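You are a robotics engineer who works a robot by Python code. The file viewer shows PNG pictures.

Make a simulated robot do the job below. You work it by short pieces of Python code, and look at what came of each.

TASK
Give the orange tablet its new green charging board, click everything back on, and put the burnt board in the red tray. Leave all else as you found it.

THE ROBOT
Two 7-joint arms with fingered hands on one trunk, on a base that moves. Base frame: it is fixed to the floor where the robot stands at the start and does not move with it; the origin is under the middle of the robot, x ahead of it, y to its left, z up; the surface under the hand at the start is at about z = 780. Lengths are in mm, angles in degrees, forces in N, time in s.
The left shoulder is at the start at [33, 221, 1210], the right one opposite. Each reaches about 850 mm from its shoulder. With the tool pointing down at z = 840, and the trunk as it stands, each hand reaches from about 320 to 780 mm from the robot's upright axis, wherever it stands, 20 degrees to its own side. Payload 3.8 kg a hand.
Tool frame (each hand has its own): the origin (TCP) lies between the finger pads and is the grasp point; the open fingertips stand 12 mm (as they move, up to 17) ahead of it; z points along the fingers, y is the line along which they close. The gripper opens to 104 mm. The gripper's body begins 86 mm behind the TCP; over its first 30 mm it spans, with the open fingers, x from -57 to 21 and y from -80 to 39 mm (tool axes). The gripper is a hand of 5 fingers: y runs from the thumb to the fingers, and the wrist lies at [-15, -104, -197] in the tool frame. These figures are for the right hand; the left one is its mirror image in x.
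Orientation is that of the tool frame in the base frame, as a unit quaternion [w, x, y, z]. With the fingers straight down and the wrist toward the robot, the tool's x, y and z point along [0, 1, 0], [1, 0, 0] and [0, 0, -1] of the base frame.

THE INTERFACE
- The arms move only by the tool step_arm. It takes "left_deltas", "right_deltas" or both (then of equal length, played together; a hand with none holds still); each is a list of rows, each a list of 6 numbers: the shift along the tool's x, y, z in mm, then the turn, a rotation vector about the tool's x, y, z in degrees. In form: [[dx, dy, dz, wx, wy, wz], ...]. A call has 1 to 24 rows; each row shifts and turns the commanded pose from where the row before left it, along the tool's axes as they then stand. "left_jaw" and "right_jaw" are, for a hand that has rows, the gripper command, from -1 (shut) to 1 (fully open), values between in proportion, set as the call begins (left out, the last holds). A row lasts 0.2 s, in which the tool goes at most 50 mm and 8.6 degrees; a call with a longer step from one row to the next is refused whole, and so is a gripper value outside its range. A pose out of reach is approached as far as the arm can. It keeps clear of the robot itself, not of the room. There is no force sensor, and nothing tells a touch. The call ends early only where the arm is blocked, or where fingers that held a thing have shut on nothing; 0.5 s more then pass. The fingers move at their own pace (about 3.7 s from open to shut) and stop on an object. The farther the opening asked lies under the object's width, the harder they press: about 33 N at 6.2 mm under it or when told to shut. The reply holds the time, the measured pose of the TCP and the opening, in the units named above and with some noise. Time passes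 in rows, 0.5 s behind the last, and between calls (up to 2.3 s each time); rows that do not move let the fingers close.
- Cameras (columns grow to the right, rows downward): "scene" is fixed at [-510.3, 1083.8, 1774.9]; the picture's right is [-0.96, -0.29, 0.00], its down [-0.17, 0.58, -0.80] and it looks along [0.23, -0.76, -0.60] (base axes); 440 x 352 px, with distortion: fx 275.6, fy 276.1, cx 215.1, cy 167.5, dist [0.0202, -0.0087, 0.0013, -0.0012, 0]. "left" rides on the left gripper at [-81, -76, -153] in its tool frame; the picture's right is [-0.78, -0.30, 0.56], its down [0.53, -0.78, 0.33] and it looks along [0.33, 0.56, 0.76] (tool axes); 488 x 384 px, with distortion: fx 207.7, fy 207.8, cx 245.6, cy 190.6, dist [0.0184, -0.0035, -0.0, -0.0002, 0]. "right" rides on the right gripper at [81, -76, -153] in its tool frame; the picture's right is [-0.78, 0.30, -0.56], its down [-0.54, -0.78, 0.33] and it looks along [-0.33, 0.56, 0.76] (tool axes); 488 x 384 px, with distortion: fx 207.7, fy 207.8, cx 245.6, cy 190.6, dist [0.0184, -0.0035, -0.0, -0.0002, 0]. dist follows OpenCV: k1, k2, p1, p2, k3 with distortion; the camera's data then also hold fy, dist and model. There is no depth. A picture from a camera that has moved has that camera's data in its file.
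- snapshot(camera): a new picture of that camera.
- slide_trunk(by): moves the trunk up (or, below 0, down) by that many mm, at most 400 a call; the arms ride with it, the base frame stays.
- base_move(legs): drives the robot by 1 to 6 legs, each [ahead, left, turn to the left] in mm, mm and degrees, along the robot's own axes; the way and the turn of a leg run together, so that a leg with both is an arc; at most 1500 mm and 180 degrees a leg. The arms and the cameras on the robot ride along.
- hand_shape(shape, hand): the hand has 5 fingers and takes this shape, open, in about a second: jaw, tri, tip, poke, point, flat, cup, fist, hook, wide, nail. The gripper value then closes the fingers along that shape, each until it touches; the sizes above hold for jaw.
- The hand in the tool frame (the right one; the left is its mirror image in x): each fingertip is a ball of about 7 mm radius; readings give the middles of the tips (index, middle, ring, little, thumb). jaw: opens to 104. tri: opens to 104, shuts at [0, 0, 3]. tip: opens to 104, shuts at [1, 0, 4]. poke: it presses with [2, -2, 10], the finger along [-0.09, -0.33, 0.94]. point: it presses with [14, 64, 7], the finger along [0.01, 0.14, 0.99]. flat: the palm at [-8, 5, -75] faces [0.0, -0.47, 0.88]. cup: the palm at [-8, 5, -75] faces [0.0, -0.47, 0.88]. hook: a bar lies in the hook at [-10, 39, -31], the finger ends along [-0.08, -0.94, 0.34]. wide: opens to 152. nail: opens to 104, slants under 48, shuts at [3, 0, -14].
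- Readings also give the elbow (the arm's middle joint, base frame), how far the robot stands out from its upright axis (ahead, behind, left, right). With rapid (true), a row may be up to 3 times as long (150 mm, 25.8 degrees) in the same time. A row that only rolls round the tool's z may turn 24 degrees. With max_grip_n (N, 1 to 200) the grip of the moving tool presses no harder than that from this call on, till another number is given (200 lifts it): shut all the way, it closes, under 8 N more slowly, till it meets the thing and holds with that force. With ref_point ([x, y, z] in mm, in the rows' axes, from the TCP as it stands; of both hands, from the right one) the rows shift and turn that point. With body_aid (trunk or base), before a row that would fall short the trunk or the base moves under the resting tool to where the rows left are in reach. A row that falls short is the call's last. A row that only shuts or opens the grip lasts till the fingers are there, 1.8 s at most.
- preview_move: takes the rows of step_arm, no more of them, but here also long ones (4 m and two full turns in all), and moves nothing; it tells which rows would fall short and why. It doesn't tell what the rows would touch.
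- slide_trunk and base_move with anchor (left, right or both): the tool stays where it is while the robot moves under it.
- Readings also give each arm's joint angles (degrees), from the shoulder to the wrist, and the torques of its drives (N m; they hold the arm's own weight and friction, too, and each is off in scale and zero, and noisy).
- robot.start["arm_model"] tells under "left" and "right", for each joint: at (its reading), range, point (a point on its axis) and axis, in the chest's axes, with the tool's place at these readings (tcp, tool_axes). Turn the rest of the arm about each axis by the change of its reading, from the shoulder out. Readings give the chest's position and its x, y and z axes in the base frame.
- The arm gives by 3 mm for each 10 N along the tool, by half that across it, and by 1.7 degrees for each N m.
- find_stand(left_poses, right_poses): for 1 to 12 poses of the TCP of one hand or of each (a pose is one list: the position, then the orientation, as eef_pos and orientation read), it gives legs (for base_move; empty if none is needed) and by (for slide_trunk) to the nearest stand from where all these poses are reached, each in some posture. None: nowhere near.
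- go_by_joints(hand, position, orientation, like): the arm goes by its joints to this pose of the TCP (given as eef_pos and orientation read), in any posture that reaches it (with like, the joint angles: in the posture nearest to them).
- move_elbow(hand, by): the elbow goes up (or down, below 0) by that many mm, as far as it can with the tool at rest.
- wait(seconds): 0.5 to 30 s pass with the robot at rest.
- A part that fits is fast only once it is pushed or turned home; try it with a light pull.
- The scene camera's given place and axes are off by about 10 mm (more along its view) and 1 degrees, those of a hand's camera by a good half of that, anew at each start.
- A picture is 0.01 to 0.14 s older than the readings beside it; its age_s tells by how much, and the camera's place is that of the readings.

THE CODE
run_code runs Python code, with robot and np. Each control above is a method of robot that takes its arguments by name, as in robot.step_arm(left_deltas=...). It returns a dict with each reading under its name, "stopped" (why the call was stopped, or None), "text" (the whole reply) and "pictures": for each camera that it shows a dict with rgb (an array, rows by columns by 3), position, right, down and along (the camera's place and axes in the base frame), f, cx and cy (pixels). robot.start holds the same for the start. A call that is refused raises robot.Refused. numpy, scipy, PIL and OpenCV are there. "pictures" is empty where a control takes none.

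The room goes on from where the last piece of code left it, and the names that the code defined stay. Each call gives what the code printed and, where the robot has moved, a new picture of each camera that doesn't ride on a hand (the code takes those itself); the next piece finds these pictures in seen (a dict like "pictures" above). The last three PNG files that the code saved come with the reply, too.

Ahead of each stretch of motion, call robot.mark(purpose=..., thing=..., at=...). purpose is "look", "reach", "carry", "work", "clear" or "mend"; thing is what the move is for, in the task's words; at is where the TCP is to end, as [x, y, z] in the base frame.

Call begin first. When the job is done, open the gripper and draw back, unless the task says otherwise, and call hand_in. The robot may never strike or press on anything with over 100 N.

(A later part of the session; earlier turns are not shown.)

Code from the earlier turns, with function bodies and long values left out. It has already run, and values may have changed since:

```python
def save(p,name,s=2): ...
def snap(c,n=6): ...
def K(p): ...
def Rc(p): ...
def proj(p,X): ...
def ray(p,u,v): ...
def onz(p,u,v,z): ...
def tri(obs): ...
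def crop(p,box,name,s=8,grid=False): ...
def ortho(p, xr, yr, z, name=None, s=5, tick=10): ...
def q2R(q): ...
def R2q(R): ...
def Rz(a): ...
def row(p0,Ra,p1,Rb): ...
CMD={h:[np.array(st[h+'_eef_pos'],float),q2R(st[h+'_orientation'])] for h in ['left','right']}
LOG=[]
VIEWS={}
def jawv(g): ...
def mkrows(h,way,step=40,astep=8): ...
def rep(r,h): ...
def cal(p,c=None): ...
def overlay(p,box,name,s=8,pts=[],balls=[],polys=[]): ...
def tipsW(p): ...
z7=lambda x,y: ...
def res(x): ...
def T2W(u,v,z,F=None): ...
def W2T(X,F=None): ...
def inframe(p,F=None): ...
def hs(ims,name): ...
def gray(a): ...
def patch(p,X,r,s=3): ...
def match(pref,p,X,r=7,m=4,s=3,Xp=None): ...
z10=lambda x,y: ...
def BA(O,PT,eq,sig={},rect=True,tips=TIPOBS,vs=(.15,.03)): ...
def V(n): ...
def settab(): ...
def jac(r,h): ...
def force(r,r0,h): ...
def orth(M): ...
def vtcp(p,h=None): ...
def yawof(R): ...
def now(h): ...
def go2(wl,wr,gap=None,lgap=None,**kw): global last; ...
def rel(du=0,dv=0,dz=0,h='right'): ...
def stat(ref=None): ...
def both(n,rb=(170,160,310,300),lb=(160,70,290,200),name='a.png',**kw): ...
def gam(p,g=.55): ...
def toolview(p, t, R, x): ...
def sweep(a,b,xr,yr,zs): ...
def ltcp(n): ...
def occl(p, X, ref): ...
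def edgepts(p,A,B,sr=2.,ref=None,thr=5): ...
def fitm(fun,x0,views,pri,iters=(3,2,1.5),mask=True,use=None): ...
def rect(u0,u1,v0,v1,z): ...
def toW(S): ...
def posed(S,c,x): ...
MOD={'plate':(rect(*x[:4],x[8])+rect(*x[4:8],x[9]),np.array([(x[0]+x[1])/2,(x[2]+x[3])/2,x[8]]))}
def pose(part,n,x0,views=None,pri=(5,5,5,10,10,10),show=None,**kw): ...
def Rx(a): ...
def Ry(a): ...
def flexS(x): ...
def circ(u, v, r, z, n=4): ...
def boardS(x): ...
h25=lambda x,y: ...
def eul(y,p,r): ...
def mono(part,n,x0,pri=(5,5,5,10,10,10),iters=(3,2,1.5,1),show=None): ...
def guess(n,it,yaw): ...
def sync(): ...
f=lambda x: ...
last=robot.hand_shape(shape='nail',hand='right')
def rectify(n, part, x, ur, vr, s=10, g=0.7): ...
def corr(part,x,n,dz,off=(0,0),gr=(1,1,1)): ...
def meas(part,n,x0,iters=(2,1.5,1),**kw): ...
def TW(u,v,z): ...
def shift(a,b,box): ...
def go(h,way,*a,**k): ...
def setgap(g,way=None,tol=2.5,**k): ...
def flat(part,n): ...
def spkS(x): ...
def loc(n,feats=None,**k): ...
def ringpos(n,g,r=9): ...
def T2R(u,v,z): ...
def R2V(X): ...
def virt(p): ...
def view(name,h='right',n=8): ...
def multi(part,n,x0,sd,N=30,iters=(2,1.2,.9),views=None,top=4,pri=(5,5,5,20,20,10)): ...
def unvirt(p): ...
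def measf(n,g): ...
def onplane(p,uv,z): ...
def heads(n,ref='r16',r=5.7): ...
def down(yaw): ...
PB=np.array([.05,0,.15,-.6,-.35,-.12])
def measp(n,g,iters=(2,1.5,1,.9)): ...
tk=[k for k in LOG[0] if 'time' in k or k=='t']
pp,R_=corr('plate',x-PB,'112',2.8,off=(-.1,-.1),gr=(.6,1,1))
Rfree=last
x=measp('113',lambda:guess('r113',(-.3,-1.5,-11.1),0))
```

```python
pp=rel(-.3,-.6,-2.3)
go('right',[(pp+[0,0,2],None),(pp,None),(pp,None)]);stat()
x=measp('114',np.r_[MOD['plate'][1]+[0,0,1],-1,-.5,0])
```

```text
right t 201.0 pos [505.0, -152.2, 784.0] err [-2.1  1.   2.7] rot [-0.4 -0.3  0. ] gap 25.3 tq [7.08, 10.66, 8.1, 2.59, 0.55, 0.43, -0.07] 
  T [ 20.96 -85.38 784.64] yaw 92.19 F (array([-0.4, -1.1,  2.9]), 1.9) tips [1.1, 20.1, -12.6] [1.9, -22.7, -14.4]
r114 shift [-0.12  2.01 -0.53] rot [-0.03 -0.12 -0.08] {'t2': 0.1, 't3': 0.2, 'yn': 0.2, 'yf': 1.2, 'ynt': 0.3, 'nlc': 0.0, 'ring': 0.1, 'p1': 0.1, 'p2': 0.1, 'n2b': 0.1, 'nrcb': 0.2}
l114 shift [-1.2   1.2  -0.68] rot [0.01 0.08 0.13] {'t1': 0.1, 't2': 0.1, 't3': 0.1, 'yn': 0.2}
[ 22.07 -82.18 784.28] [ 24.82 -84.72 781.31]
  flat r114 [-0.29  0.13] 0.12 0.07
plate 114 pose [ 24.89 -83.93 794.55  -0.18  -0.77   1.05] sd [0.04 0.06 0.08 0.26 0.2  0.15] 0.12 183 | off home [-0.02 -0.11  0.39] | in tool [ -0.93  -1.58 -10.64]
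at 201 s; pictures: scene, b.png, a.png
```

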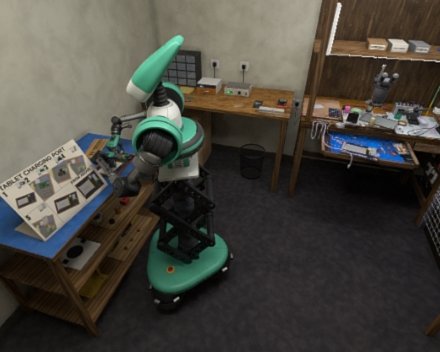

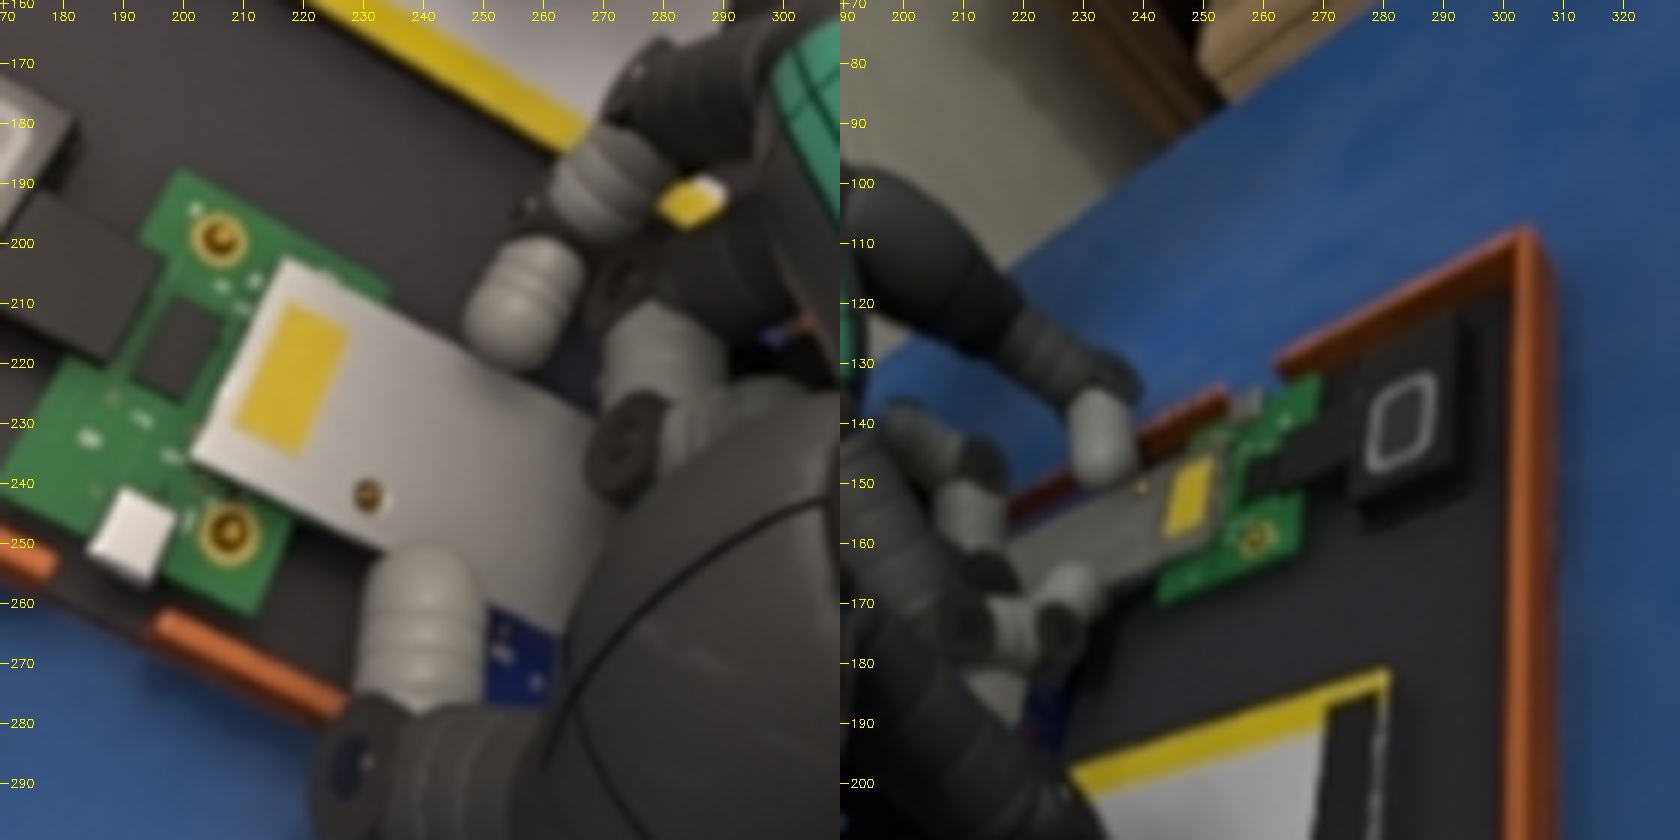

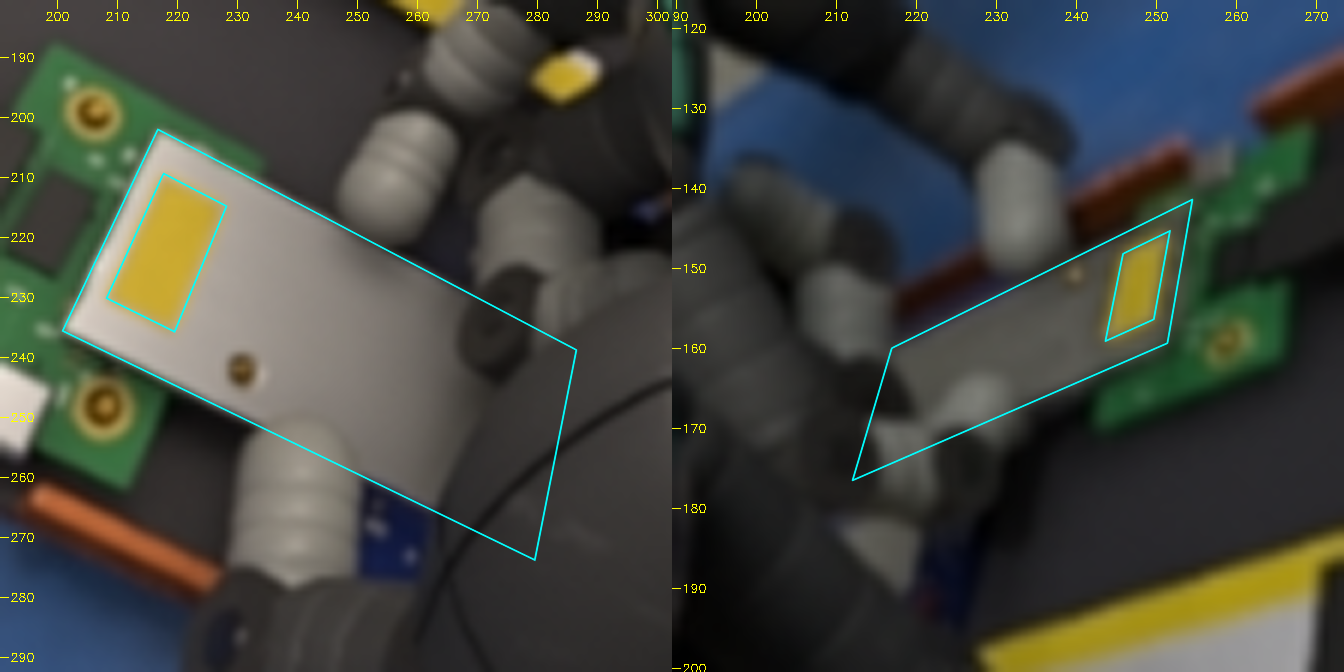

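```python
P114=CMD['right'][0].copy()
pp=rel(0,-.4,-5.5)
go('right',[(pp,None,2),(pp,None)]);stat()
x=measp('115',np.r_[MOD['plate'][1]+[0,0,.4],-1,-.3,.4])
```

```text
right t 202.1 pos [506.0, -152.1, 782.7] err [-1.1  1.5  6.9] rot [-0.8 -0.4  0. ] gap 25.8 tq [5.25, 8.8, 5.37, 0.09, -0.59, 0.84, -0.32] 
  T [ 20.39 -86.67 784.77] yaw 92.29 F (array([-1.8, -1.4, 12.9]), 11.8) tips [1.1, 20.1, -12.6] [1.8, -23.1, -16.1]
r115 shift [ 0.13  3.56 -1.31] rot [ 0.11 -0.19  0.04] {'t2': 0.1, 't3': 0.1, 'yn': 0.2, 'yf': 1.1, 'ynt': 0.4, 'nlc': 0.1, 'ring': 0.1, 'p1': 0.1, 'p2': 0.1, 'n2b': 0.1, 'nrcb': 0.2}
l115 shift [ 0.05  1.18 -0.89] rot [-0.02  0.15  0.03] {'t1': 0.2, 't2': 0.1, 't3': 0.1, 'yn': 0.1}
[ 22.24 -82.24 783.64] [ 24.82 -85.12 775.81]
  flat r115 [-0.34  0.11] 0.13 0.06
plate 115 pose [ 24.82 -83.84 794.2   -0.57  -0.27   1.09] sd [0.04 0.06 0.08 0.24 0.19 0.14] 0.09 188 | off home [-0.09 -0.02  0.04] | in tool [ -0.68  -1.48 -10.87]
at 202 s; pictures: scene, b.png, a.png
```

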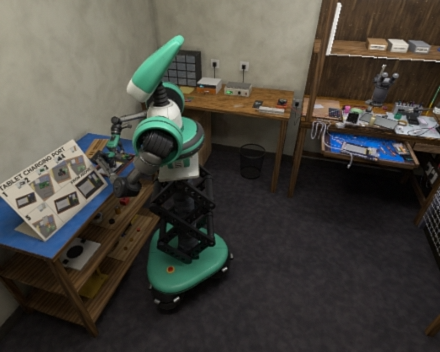

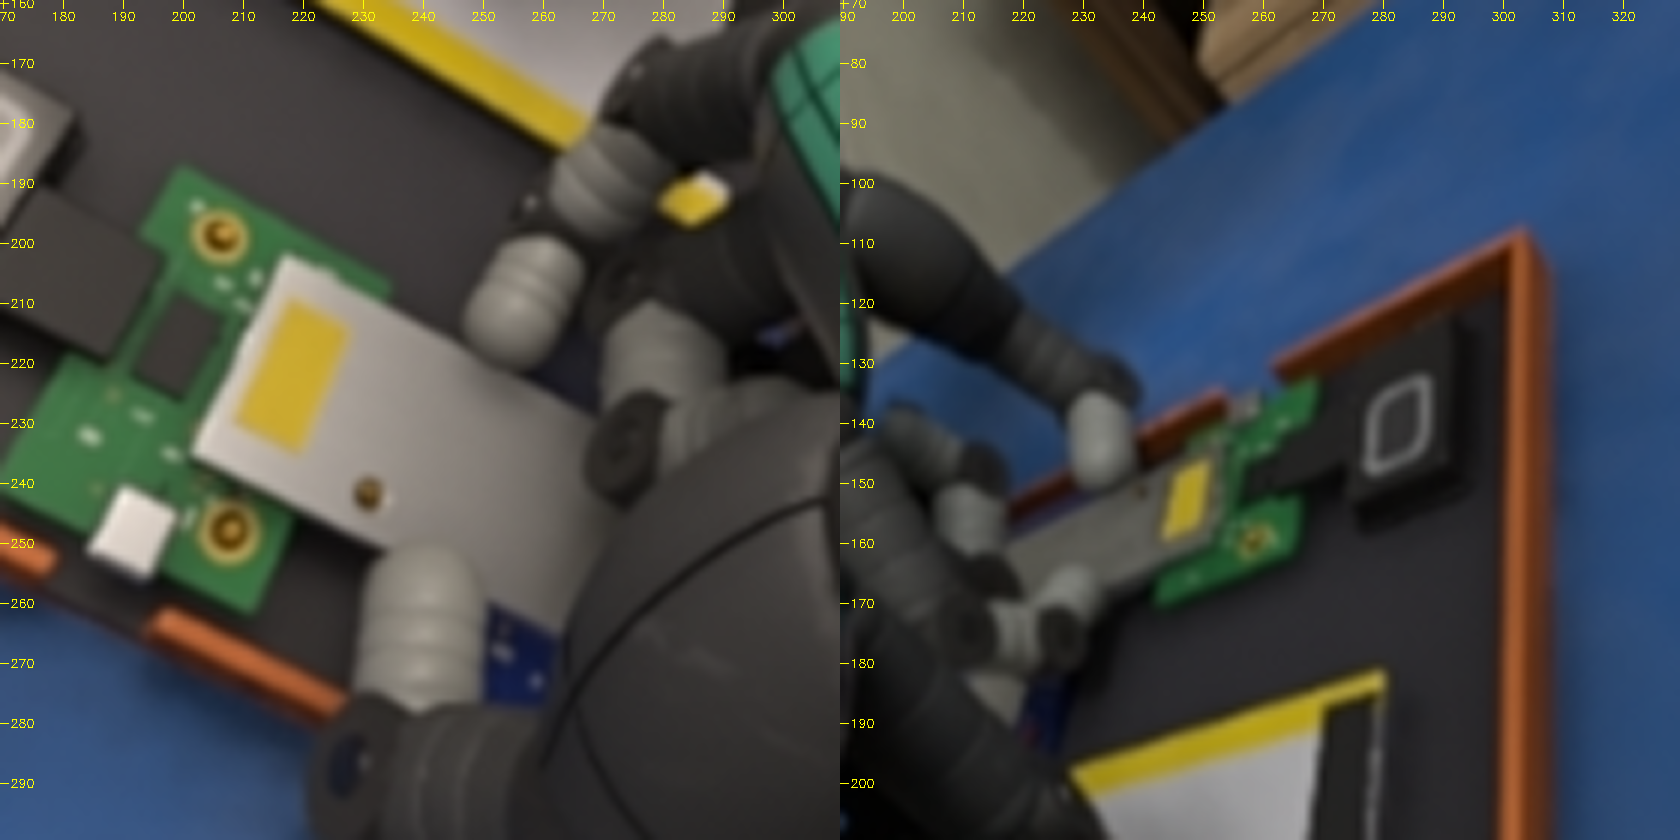

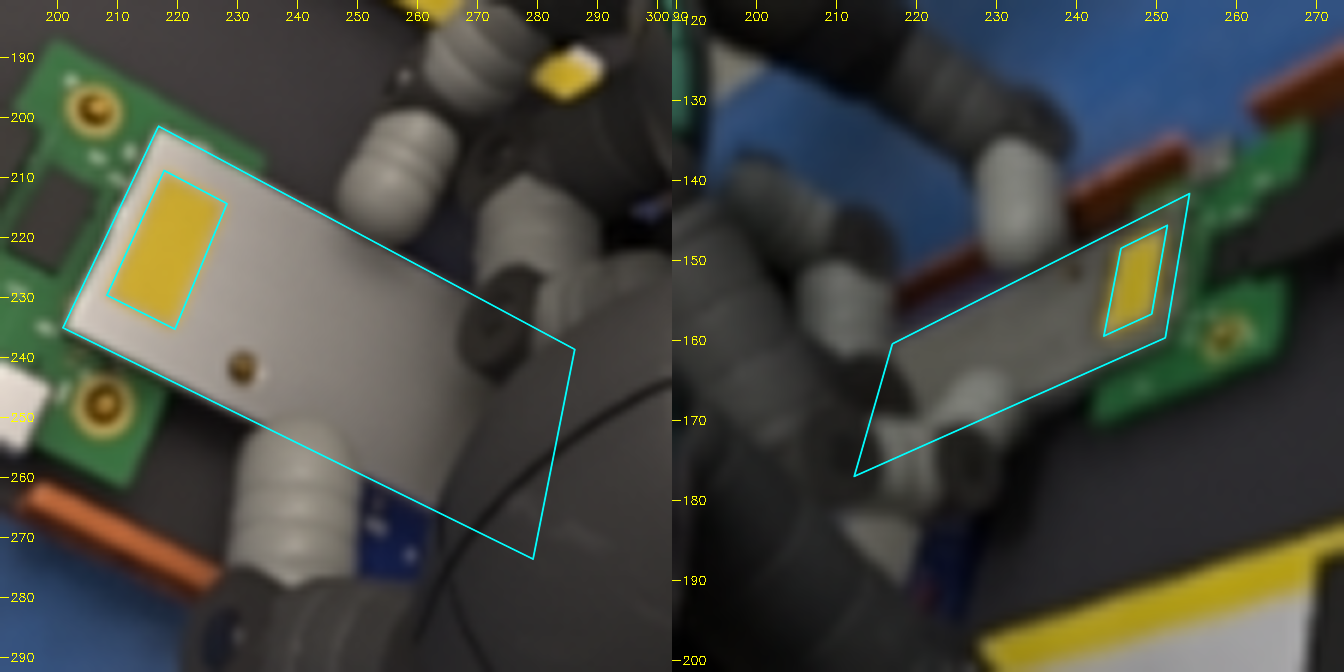

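```python
pp=P114+[0,0,.9]
go('right',[(pp,None,1.7),(pp,None)]);stat()
x=measp('116',np.r_[MOD['plate'][1]+[0,0,.4],-1,-.3,.4])
```

```text
right t 203.2 pos [505.8, -152.0, 783.1] err [-1.3  1.2  0.9] rot [-0.6 -0.2  0.1] gap 25.4 tq [7.49, 11.13, 8.67, 2.72, 0.77, 0.14, -0.03] 
  T [ 20.92 -84.47 785.2 ] yaw 92.23 F (array([ 0.5, -0.2,  0.3]), -0.1) tips [1.1, 20.1, -12.6] [1.9, -23.4, -13.7]
r116 shift [-0.14  1.64 -1.24] rot [ 0.14 -0.04  0.03] {'t2': 0.0, 't3': 0.1, 'yn': 0.2, 'yf': 1.2, 'ynt': 0.4, 'nlc': 0.1, 'ring': 0.1, 'p1': 0.0, 'p2': 0.1, 'n2b': 0.1, 'nrcb': 0.2}
l116 shift [ 0.51  1.99 -0.98] rot [0.06 0.16 0.11] {'t1': 0.1, 't2': 0.1, 't3': 0.1, 'yn': 0.2}
[ 22.13 -82.19 783.91] [ 24.82 -84.72 782.21]
  flat r116 [-0.32  0.1 ] 0.14 0.07
plate 116 pose [ 24.79 -83.8  794.23  -0.7   -0.21   1.15] sd [0.04 0.06 0.08 0.24 0.19 0.15] 0.1 189 | off home [-0.12  0.01  0.07] | in tool [ -0.76  -1.49 -10.64]
at 203 s; pictures: scene, b.png, a.png
```

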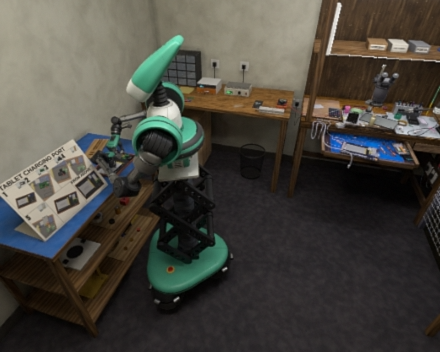

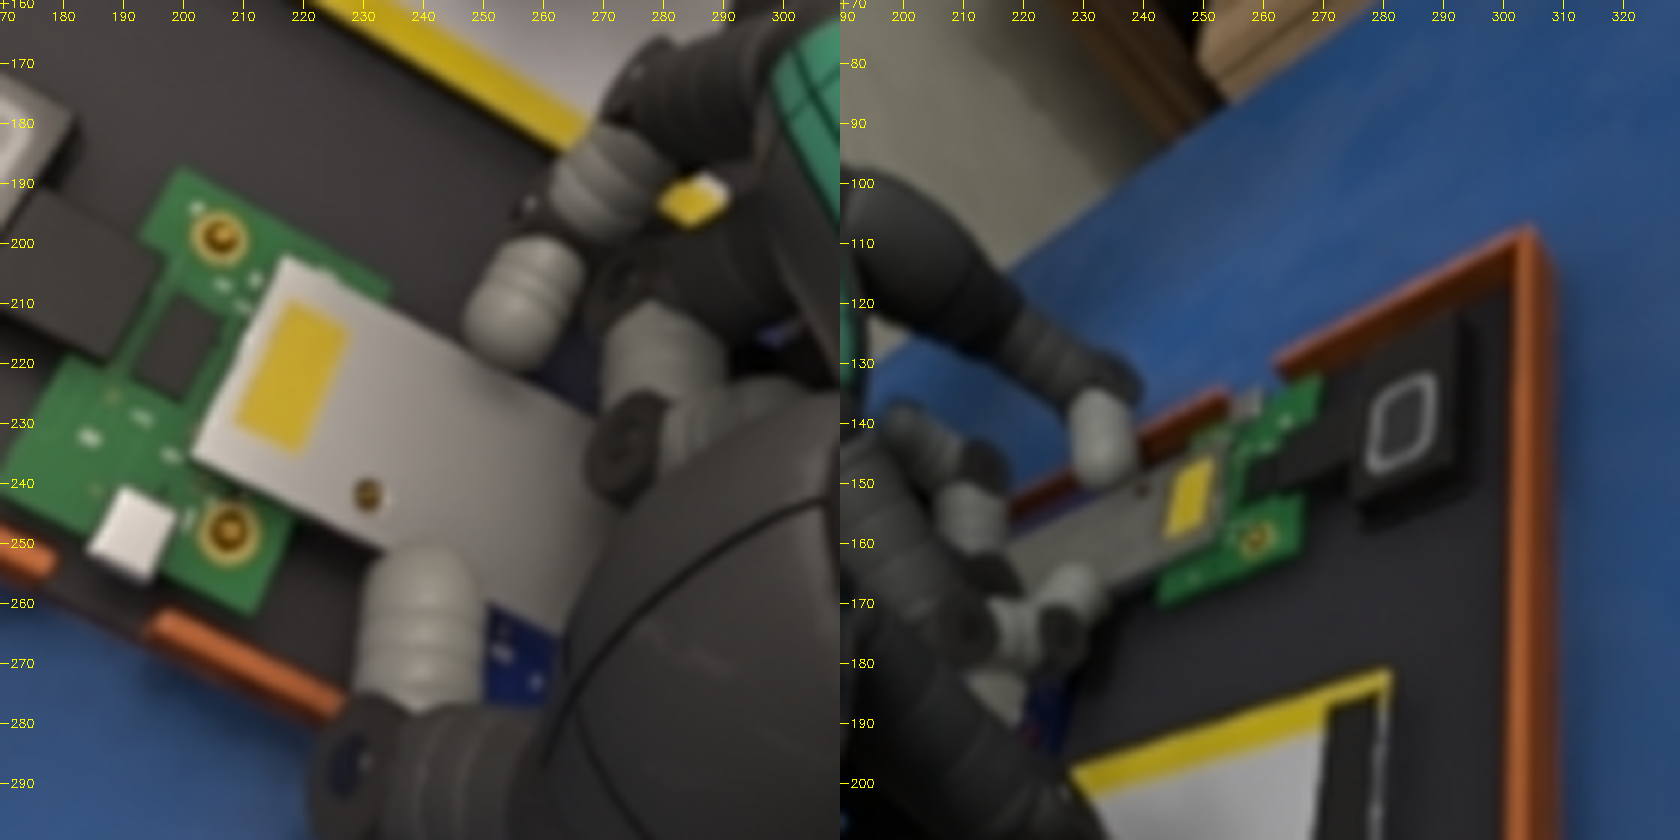

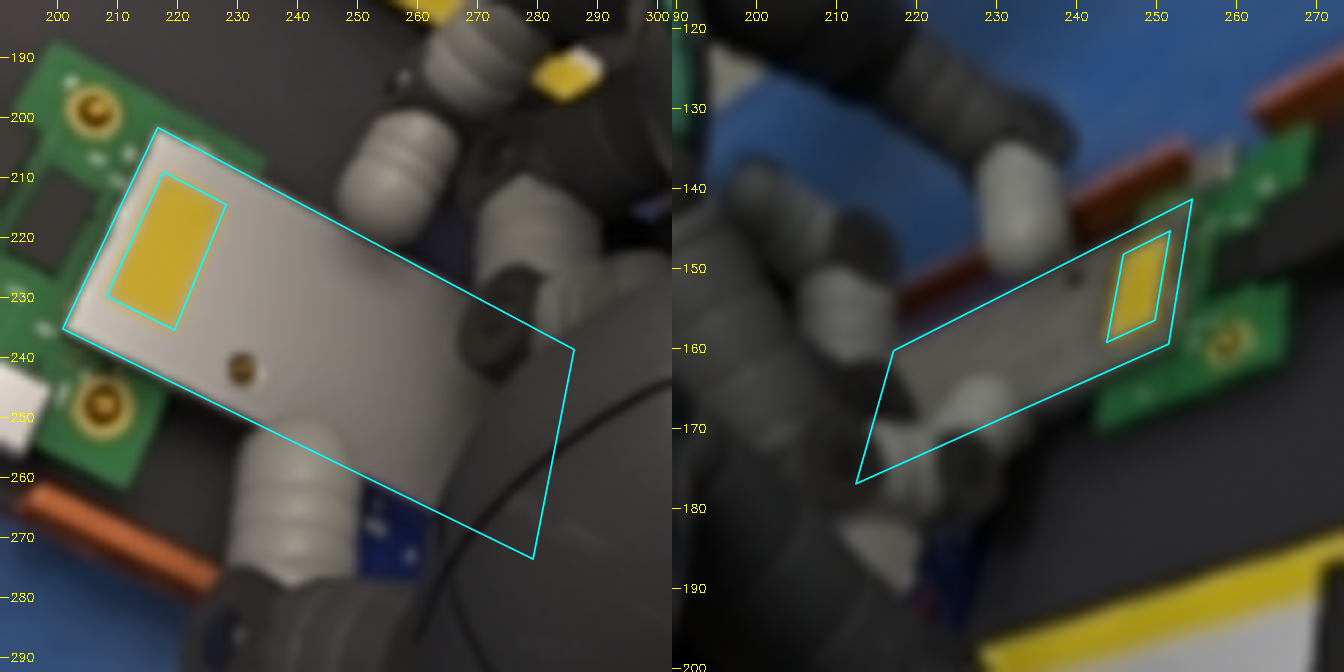

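```python
R116=last
pp=rel(0,0,.9)
go('right',[(pp,None,.5)]);stat(R116)
x=measp('117',np.r_[MOD['plate'][1]+[0,0,.4],-1,-.3,.8])
```

```text
right t 203.7 pos [505.6, -152.5, 784.5] err [-1.5  0.7  1.4] rot [-0.4 -0.2 -0.1] gap 25.4 tq [7.67, 9.9, 7.71, 2.35, 0.45, 0.12, -0.03] 
  T [ 22.56 -85.09 786.5 ] yaw 92.14 F (array([ 0.2, -0.2,  2.6]), 2.4) tips [1.1, 20.1, -12.6] [1.9, -23.4, -13.7]
r117 shift [-1.59  2.21 -2.4 ] rot [ 0.08 -0.06 -0.03] {'t2': 0.1, 't3': 0.1, 'yn': 0.1, 'yf': 1.1, 'ynt': 0.3, 'nlc': 0.1, 'ring': 0.1, 'p1': 0.0, 'p2': 0.1, 'n2b': 0.2, 'nrcb': 0.2}
l117 shift [ 0.72  1.98 -1.28] rot [0.05 0.15 0.12] {'t1': 0.1, 't2': 0.1, 't3': 0.1, 'yn': 0.3}
[ 22.23 -82.08 784.09] [ 24.82 -84.72 783.11]
  flat r117 [-0.32  0.1 ] 0.15 0.08
plate 117 pose [ 25.   -83.89 794.44   0.04  -0.43   0.84] sd [0.04 0.06 0.08 0.25 0.2  0.15] 0.1 187 | off home [ 0.09 -0.07  0.28] | in tool [ -0.86  -1.64 -10.71]
at 204 s; pictures: scene, b.png, a.png
```

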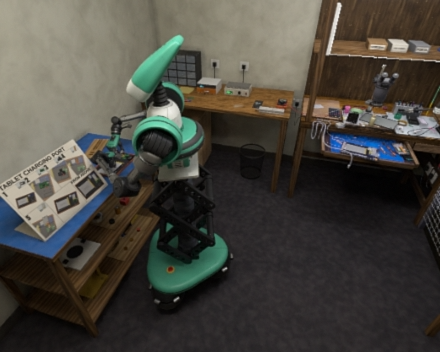

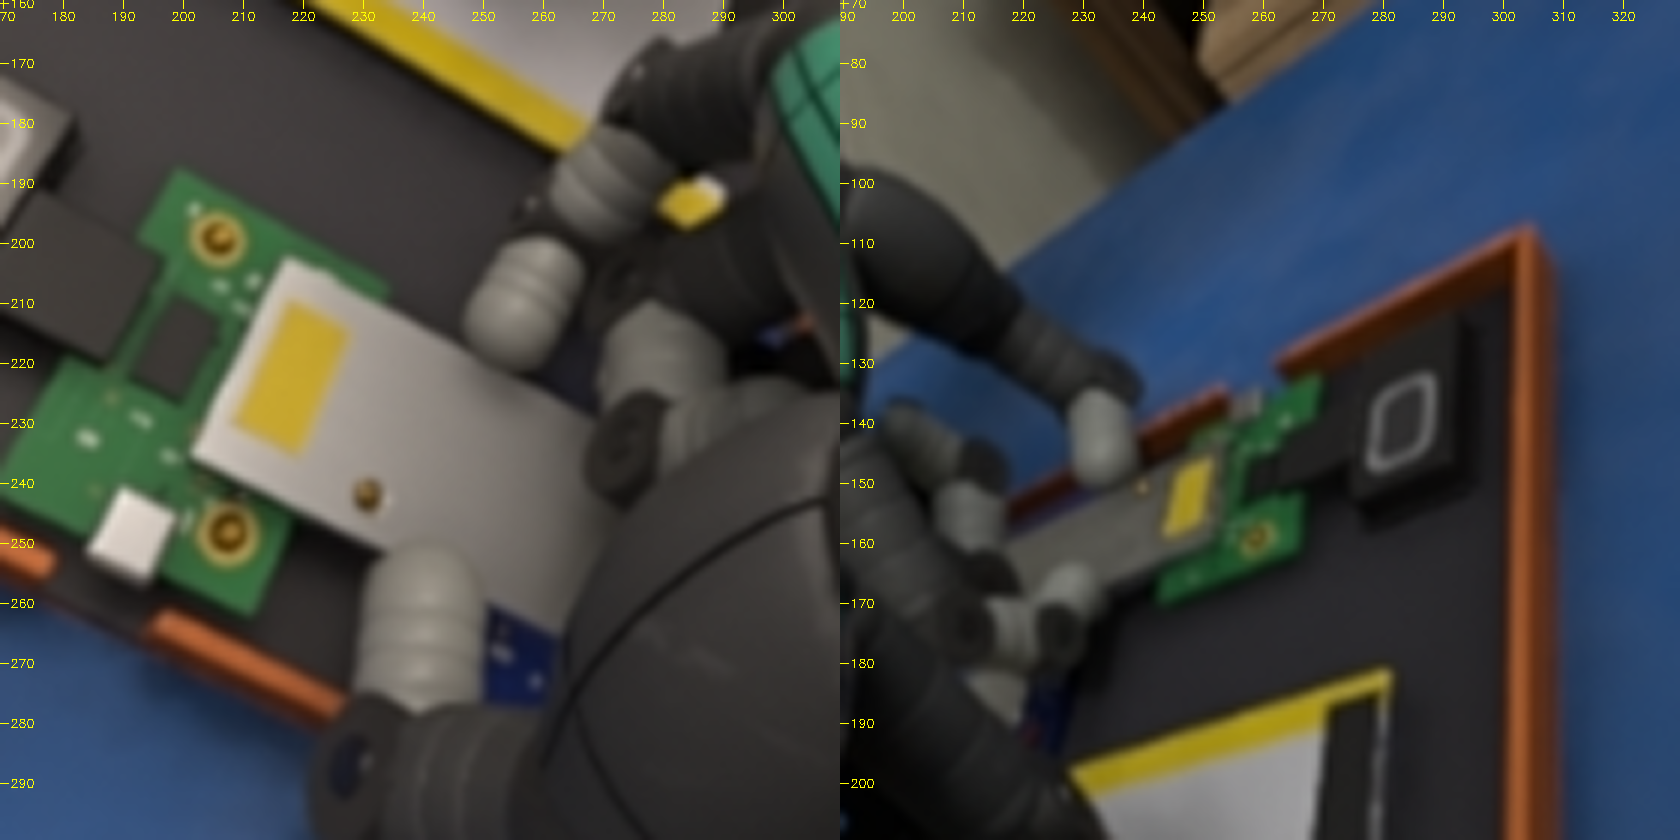

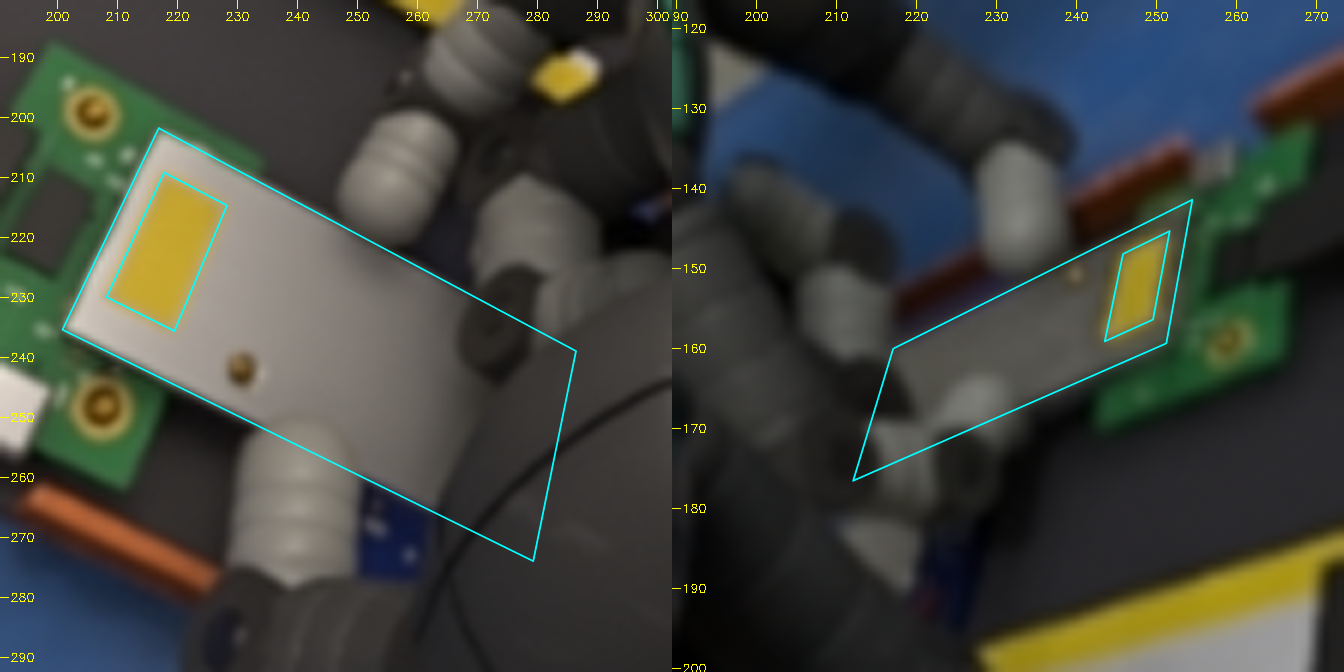

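```python
pp=rel(0,0,.9)
go('right',[(pp,None,.5)]);stat(R116);stat()
x=measp('118',np.r_[MOD['plate'][1]+[0,0,.6],-1,-.3,.8])
```

```text
right t 204.2 pos [505.4, -152.6, 784.4] err [-1.7  0.6  0.4] rot [-0.6 -0.1 -0.1] gap 25.2 tq [8.5, 10.73, 8.53, 2.62, 0.73, 0.16, -0.11] 
  T [ 22.37 -85.16 786.47] yaw 92.19 F (array([-0.3,  0. ,  0.2]), 0.2) tips [1.1, 20.1, -12.6] [1.9, -23.4, -13.7]
  T [ 22.37 -85.16 786.47] yaw 92.19 F (array([ 0.2, -0.2,  0.4]), 0.1) tips [1.1, 20.1, -12.6] [1.9, -23.4, -13.7]
r118 shift [-1.68  2.28 -2.35] rot [ 0.13 -0.07 -0.03] {'t2': 0.0, 't3': 0.1, 'yn': 0.2, 'yf': 1.1, 'ynt': 0.4, 'nlc': 0.1, 'ring': 0.1, 'p1': 0.1, 'p2': 0.1, 'n2b': 0.1, 'nrcb': 0.2}
l118 shift [ 0.5   2.1  -1.19] rot [0.04 0.16 0.11] {'t1': 0.1, 't2': 0.1, 't3': 0.1, 'yn': 0.3}
[ 22.07 -82.2  784.11] [ 24.82 -84.72 784.01]
  flat r118 [-0.29  0.11] 0.11 0.06
plate 118 pose [ 24.81 -83.87 794.36  -0.57  -0.34   0.83] sd [0.05 0.06 0.08 0.25 0.2  0.15] 0.09 187 | off home [-0.1  -0.05  0.2 ] | in tool [ -0.85  -1.53 -10.6 ]
at 204 s; pictures: scene, b.png, a.png
```

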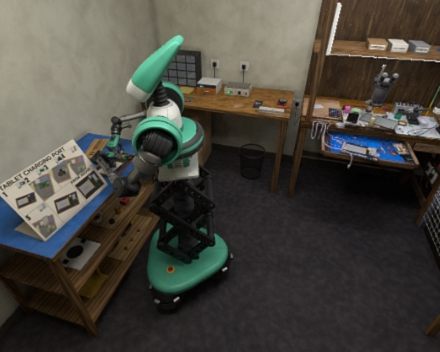

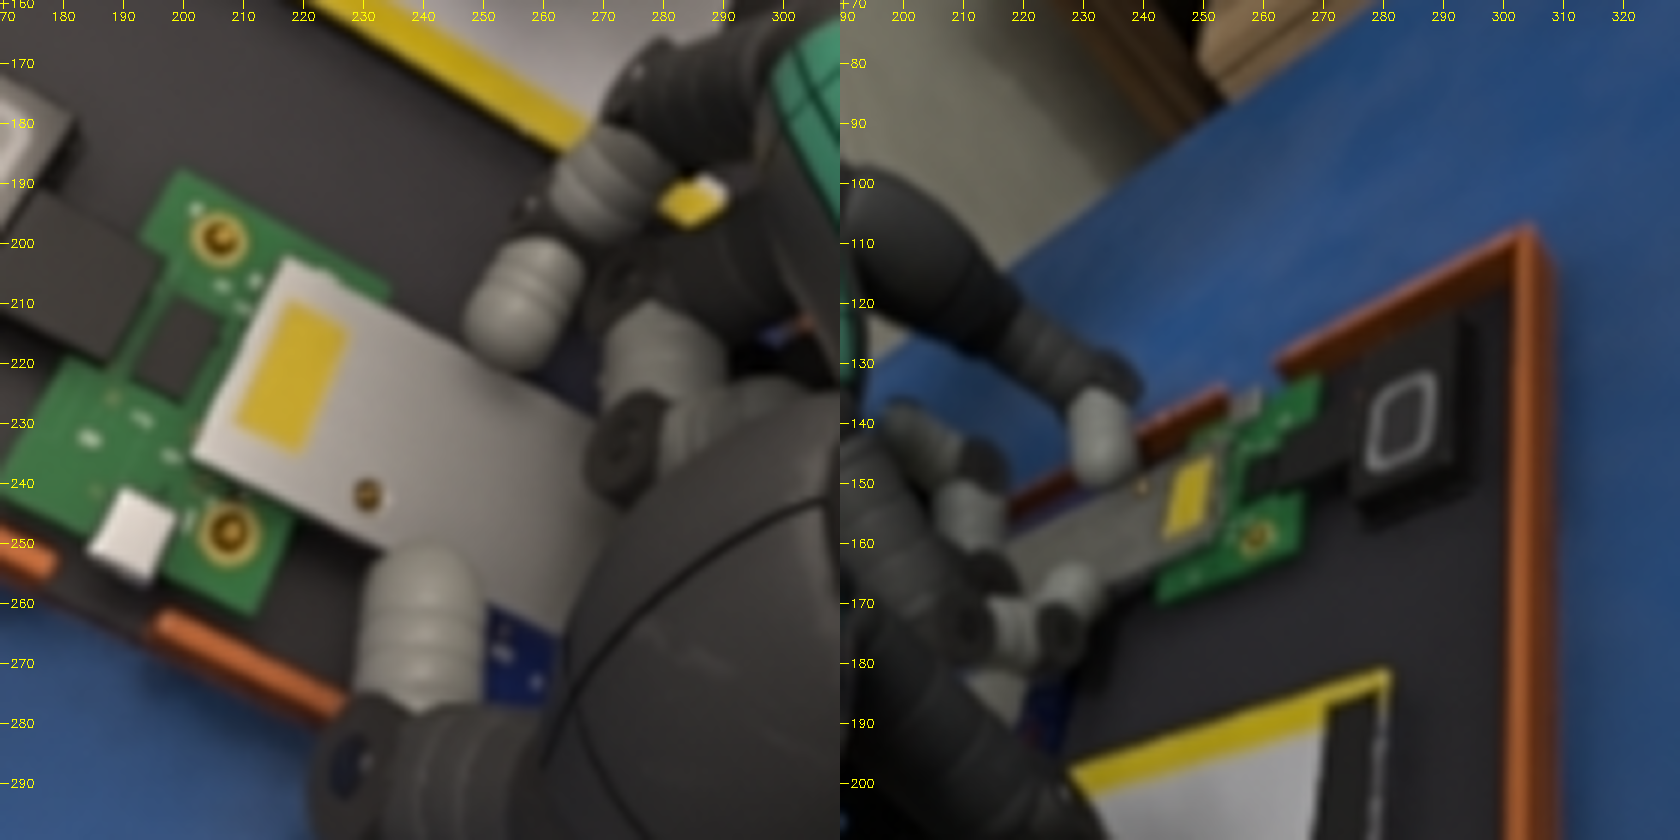

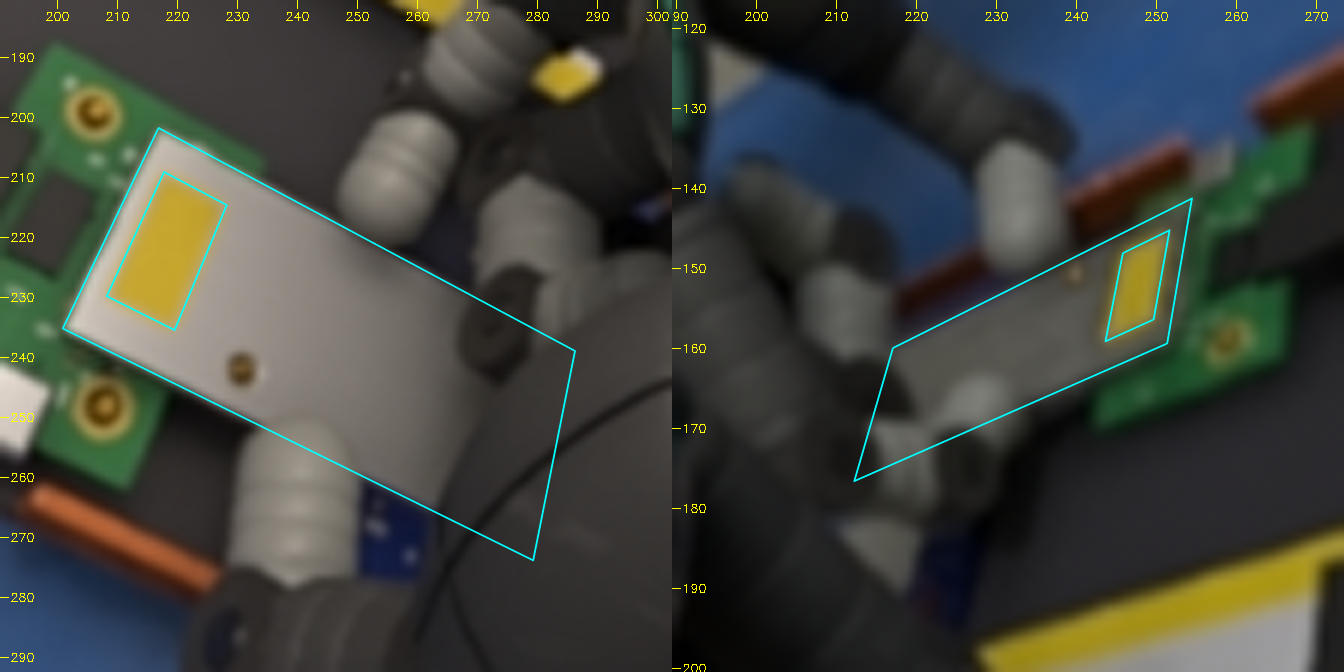

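```python
pp=rel(0,0,.9)
go('right',[(pp,None,.5)]);stat(R116);stat()
x=measp('119',np.r_[MOD['plate'][1]+[0,0,.6],-1,-.3,.8]);print([(l['time'],l.get('chest_position',None)) for l in LOG[-6:]],[k for k in last])
```

```text
right t 204.9 pos [506.2, -153.2, 785.3] err [-0.9  0.   0.4] rot [-0.4 -0.1  0. ] gap 25.2 tq [7.59, 10.29, 8.77, 2.54, 0.84, -0.06, -0.08] 
  T [ 20.37 -84.68 785.9 ] yaw 92.16 F (array([ 0.7,  0. , -0.2]), -0.3) tips [1.1, 20.1, -12.6] [1.9, -23.4, -13.7]
  T [ 20.37 -84.68 785.9 ] yaw 92.16 F (array([ 1.2, -0.2,  0. ]), -0.4) tips [1.1, 20.1, -12.6] [1.9, -23.4, -13.7]
r119 shift [ 0.24  1.85 -1.39] rot [ 0.16 -0.05 -0.03] {'t2': 0.1, 't3': 0.2, 'yn': 0.1, 'yf': 1.2, 'ynt': 0.2, 'nlc': 0.1, 'ring': 0.1, 'p1': 0.1, 'p2': 0.1, 'n2b': 0.1, 'nrcb': 0.1}
l119 shift [ 0.68  2.02 -1.15] rot [0.09 0.11 0.09] {'t1': 0.1, 't2': 0.1, 't3': 0.1, 'yn': 0.2}
[ 21.94 -82.25 784.44] [ 24.82 -84.72 784.91]
  flat r119 [-0.29  0.12] 0.12 0.07
plate 119 pose [ 24.84 -83.94 794.46  -0.04  -0.16   1.04] sd [0.04 0.06 0.08 0.26 0.2  0.15] 0.1 185 | off home [-0.07 -0.12  0.3 ] | in tool [ -1.04  -1.54 -10.41]
[(201.0, None), (202.1, None), (203.2, None), (203.7, None), (204.2, None), (204.9, None)] ['stopped', 'text', 'time', 'left_eef_pos', 'left_orientation', 'left_finger_gap', 'left_shape', 'left_fingertips', 'left_joint angles', 'left_joint torques', 'left_elbow', 'right_eef_pos', 'right_orientation', 'right_finger_gap', 'right_shape', 'right_fingertips', 'right_joint angles', 'right_joint torques', 'right_elbow', "right joints allow a turn about the tool's z of", 'trunk travel left (down, up)', 'robot x, y, heading', 'stands out', 'chest position', 'chest axes', 'pictures']
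at 205 s; pictures: scene, b.png, a.png
```

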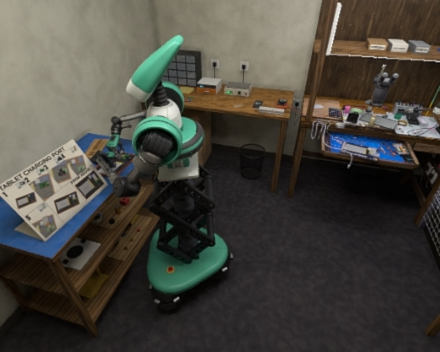

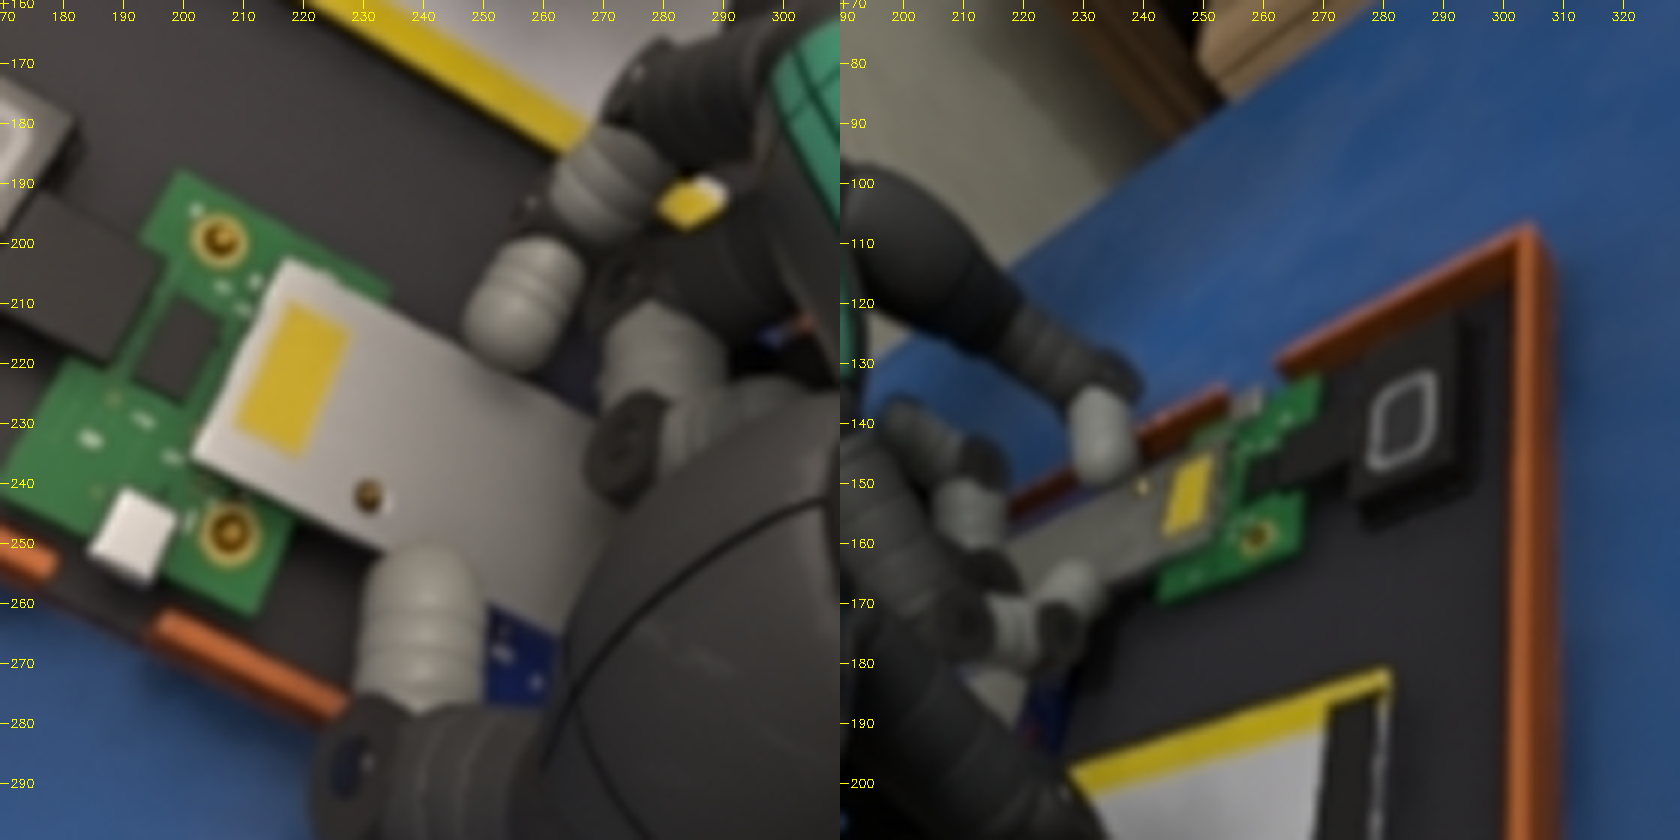

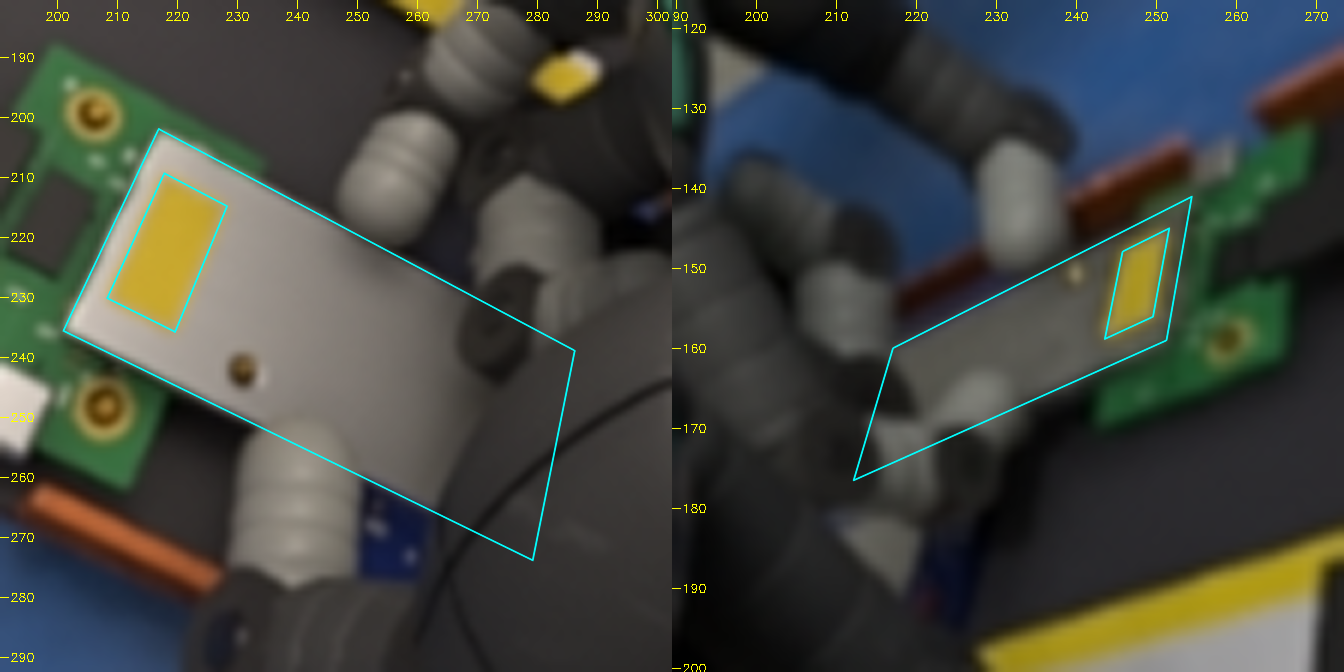

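```python
s=robot.snapshot(camera='right');print([k for k in s]);print(s['text'][:500])
for l in LOG[-16:]:
    print(l['time'],l['right_eef_pos'],l['chest position'],l['right_joint angles'],force(l,Rfree,'right'),force(l,LOG[-16],'left')[1])
for a,b in [('112','113'),('113','114'),('114','115'),('115','116'),('116','117'),('116','118'),('116','119')]:
    print(a,b,'L: bench',shift('l'+a,'l'+b,(330,60,380,140))[0],'corner',shift('l'+a,'l'+b,(275,103,312,155))[0],'label',shift('l'+a,'l'+b,(241,143,254,162))[0],'pin',shift('l'+a,'l'+b,(254,153,266,166))[0],
      '| R: label',shift('r'+a,'r'+b,(211,208,229,236))[0],'pin1',shift('r'+a,'r'+b,(197,190,213,206))[0],'pin2',shift('r'+a,'r'+b,(186,242,215,262))[0])
```

```text
['stopped', 'text', 'taken', 'pictures']
taken
190.4 [532.8, -255.8, 785.2] [17.4, 46.4, 1212.3] [-9.9, 65.3, 1.7, 80.2, 108.3, -66.3, -87.9] (array([ 1.5,  1.4, -2.2]), -0.3) 0.0
192.7 [507.0, -152.5, 791.7] [17.6, 46.3, 1212.3] [4.1, 61.0, -11.9, 88.5, 100.6, -70.8, -71.3] (array([ 0.4, -0.5,  0.3]), -0.3) 0.1
193.5 [505.2, -153.0, 787.4] [17.7, 46.4, 1212.3] [3.2, 60.9, -11.7, 88.6, 100.4, -69.5, -70.0] (array([ 0.3, -0.3,  0. ]), -0.3) 0.1
194.3 [507.2, -151.8, 784.0] [17.5, 46.3, 1212.3] [3.4, 60.3, -11.6, 87.8, 100.6, -69.5, -70.3] (array([ 0.3, -0.4, -0.1]), -0.5) 0.2
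195.4 [506.0, -152.3, 783.2] [17.3, 46.7, 1212.4] [4.1, 59.9, -12.1, 86.7, 100.9, -70.5, -71.1] (array([0.9, 0.4, 3.1]), 3.3) 0.1
196.3 [506.1, -152.4, 782.7] [17.2, 46.6, 1212.6] [4.1, 59.9, -12.2, 86.8, 100.5, -70.3, -70.9] (array([ 2.5, -0. ,  9.2]), 8.9) 0.0
196.9 [507.0, -153.1, 783.5] [15.4, 46.3, 1213.4] [4.7, 59.7, -12.5, 86.4, 100.2, -70.5, -71.0] (array([-0.3, -1.5, 18.2]), 16.7) 0.0
198.0 [503.9, -152.2, 784.6] [18.1, 46.5, 1213.1] [3.7, 60.0, -11.7, 87.1, 100.9, -70.5, -71.0] (array([ 2.1,  0.1, -0.1]), -0.2) 0.4
199.3 [505.1, -151.9, 788.8] [17.9, 46.4, 1213.1] [3.4, 60.4, -11.2, 87.7, 101.2, -70.7, -70.6] (array([ 0.5, -0.1, -0.3]), -0.4) 0.0
200.1 [506.1, -152.0, 785.2] [16.4, 44.1, 1213.4] [6.2, 59.2, -13.2, 85.7, 100.2, -72.8, -72.1] (array([-0., -0., -0.]), 0.0) 0.2
201.0 [505.0, -152.2, 784.0] [16.3, 44.6, 1213.4] [6.1, 59.2, -13.2, 85.7, 100.0, -72.8, -72.1] (array([-0.4, -1.1,  2.9]), 1.9) 0.2
202.1 [506.0, -152.1, 782.7] [16.0, 46.3, 1212.6] [6.6, 59.0, -13.5, 85.3, 99.6, -72.8, -72.2] (array([-1.8, -1.4, 12.9]), 11.8) 0.1
203.2 [505.8, -152.0, 783.1] [18.6, 46.5, 1212.4] [6.6, 59.9, -14.4, 85.7, 100.6, -72.1, -72.1] (array([ 0.5, -0.2,  0.3]), -0.1) 0.2
203.7 [505.6, -152.5, 784.5] [18.4, 46.5, 1212.5] [6.5, 59.9, -14.3, 85.6, 100.8, -72.1, -72.3] (array([ 0.7, -0.4,  2.9]), 2.3) 0.2
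204.2 [505.4, -152.6, 784.4] [18.8, 46.4, 1212.5] [6.5, 59.9, -14.3, 85.7, 100.7, -72.1, -72.1] (array([ 0.2, -0.2,  0.4]), 0.1) 0.1
204.9 [506.2, -153.2, 785.3] [18.9, 46.4, 1212.5] [6.1, 60.2, -14.0, 86.0, 101.0, -72.0, -72.2] (array([ 1.2, -0.2,  0. ]), -0.4) 0.0
112 113 L: bench [-0.01  0.01] corner [ 0.04 -0.  ] label [16.33  7.77] pin [0.07 0.  ] | R: label [-0.24  0.66] pin1 [ 1.54 -3.14] pin2 [-0.7  -2.41]
113 114 L: bench [-0.09  0.06] corner [-0.45  0.26] label [ 0.2 -0.1] pin [-0.36  0.16] | R: label [0.19 0.5 ] pin1 [ 1.25 -0.66] pin2 [ 1.3  -0.53]
114 115 L: bench [-0.22  0.17] corner [-0.59  0.48] label [-0.28  0.38] pin [-0.38  0.31] | R: label [ 0.1  -0.35] pin1 [ 0.13 -0.54] pin2 [ 0.   -0.38]
115 116 L: bench [ 0.27 -0.19] corner [ 0.7  -0.44] label [ 0.43 -0.31] pin [ 0.37 -0.16] | R: label [-0.08  0.15] pin1 [-0.02  0.32] pin2 [-0.06  0.2 ]
116 117 L: bench [-0.01 -0.05] corner [ 0.02 -0.11] label [-0.19 -0.04] pin [ 0.04 -0.14] | R: label [0.03 0.21] pin1 [-0.35  0.24] pin2 [-0.16  0.21]
116 118 L: bench [-0.04 -0.01] corner [-0.06 -0.16] label [-0.14 -0.18] pin [ 0.01 -0.23] | R: label [0.01 0.11] pin1 [-0.09  0.24] pin2 [0.04 0.19]
116 119 L: bench [ 0.08 -0.06] corner [ 0.16 -0.27] label [-0.21 -0.39] pin [ 0.19 -0.36] | R: label [0.01 0.68] pin1 [-0.03  0.39] pin2 [0.18 0.33]
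at 205 s; pictures: none, as the robot has not moved
```

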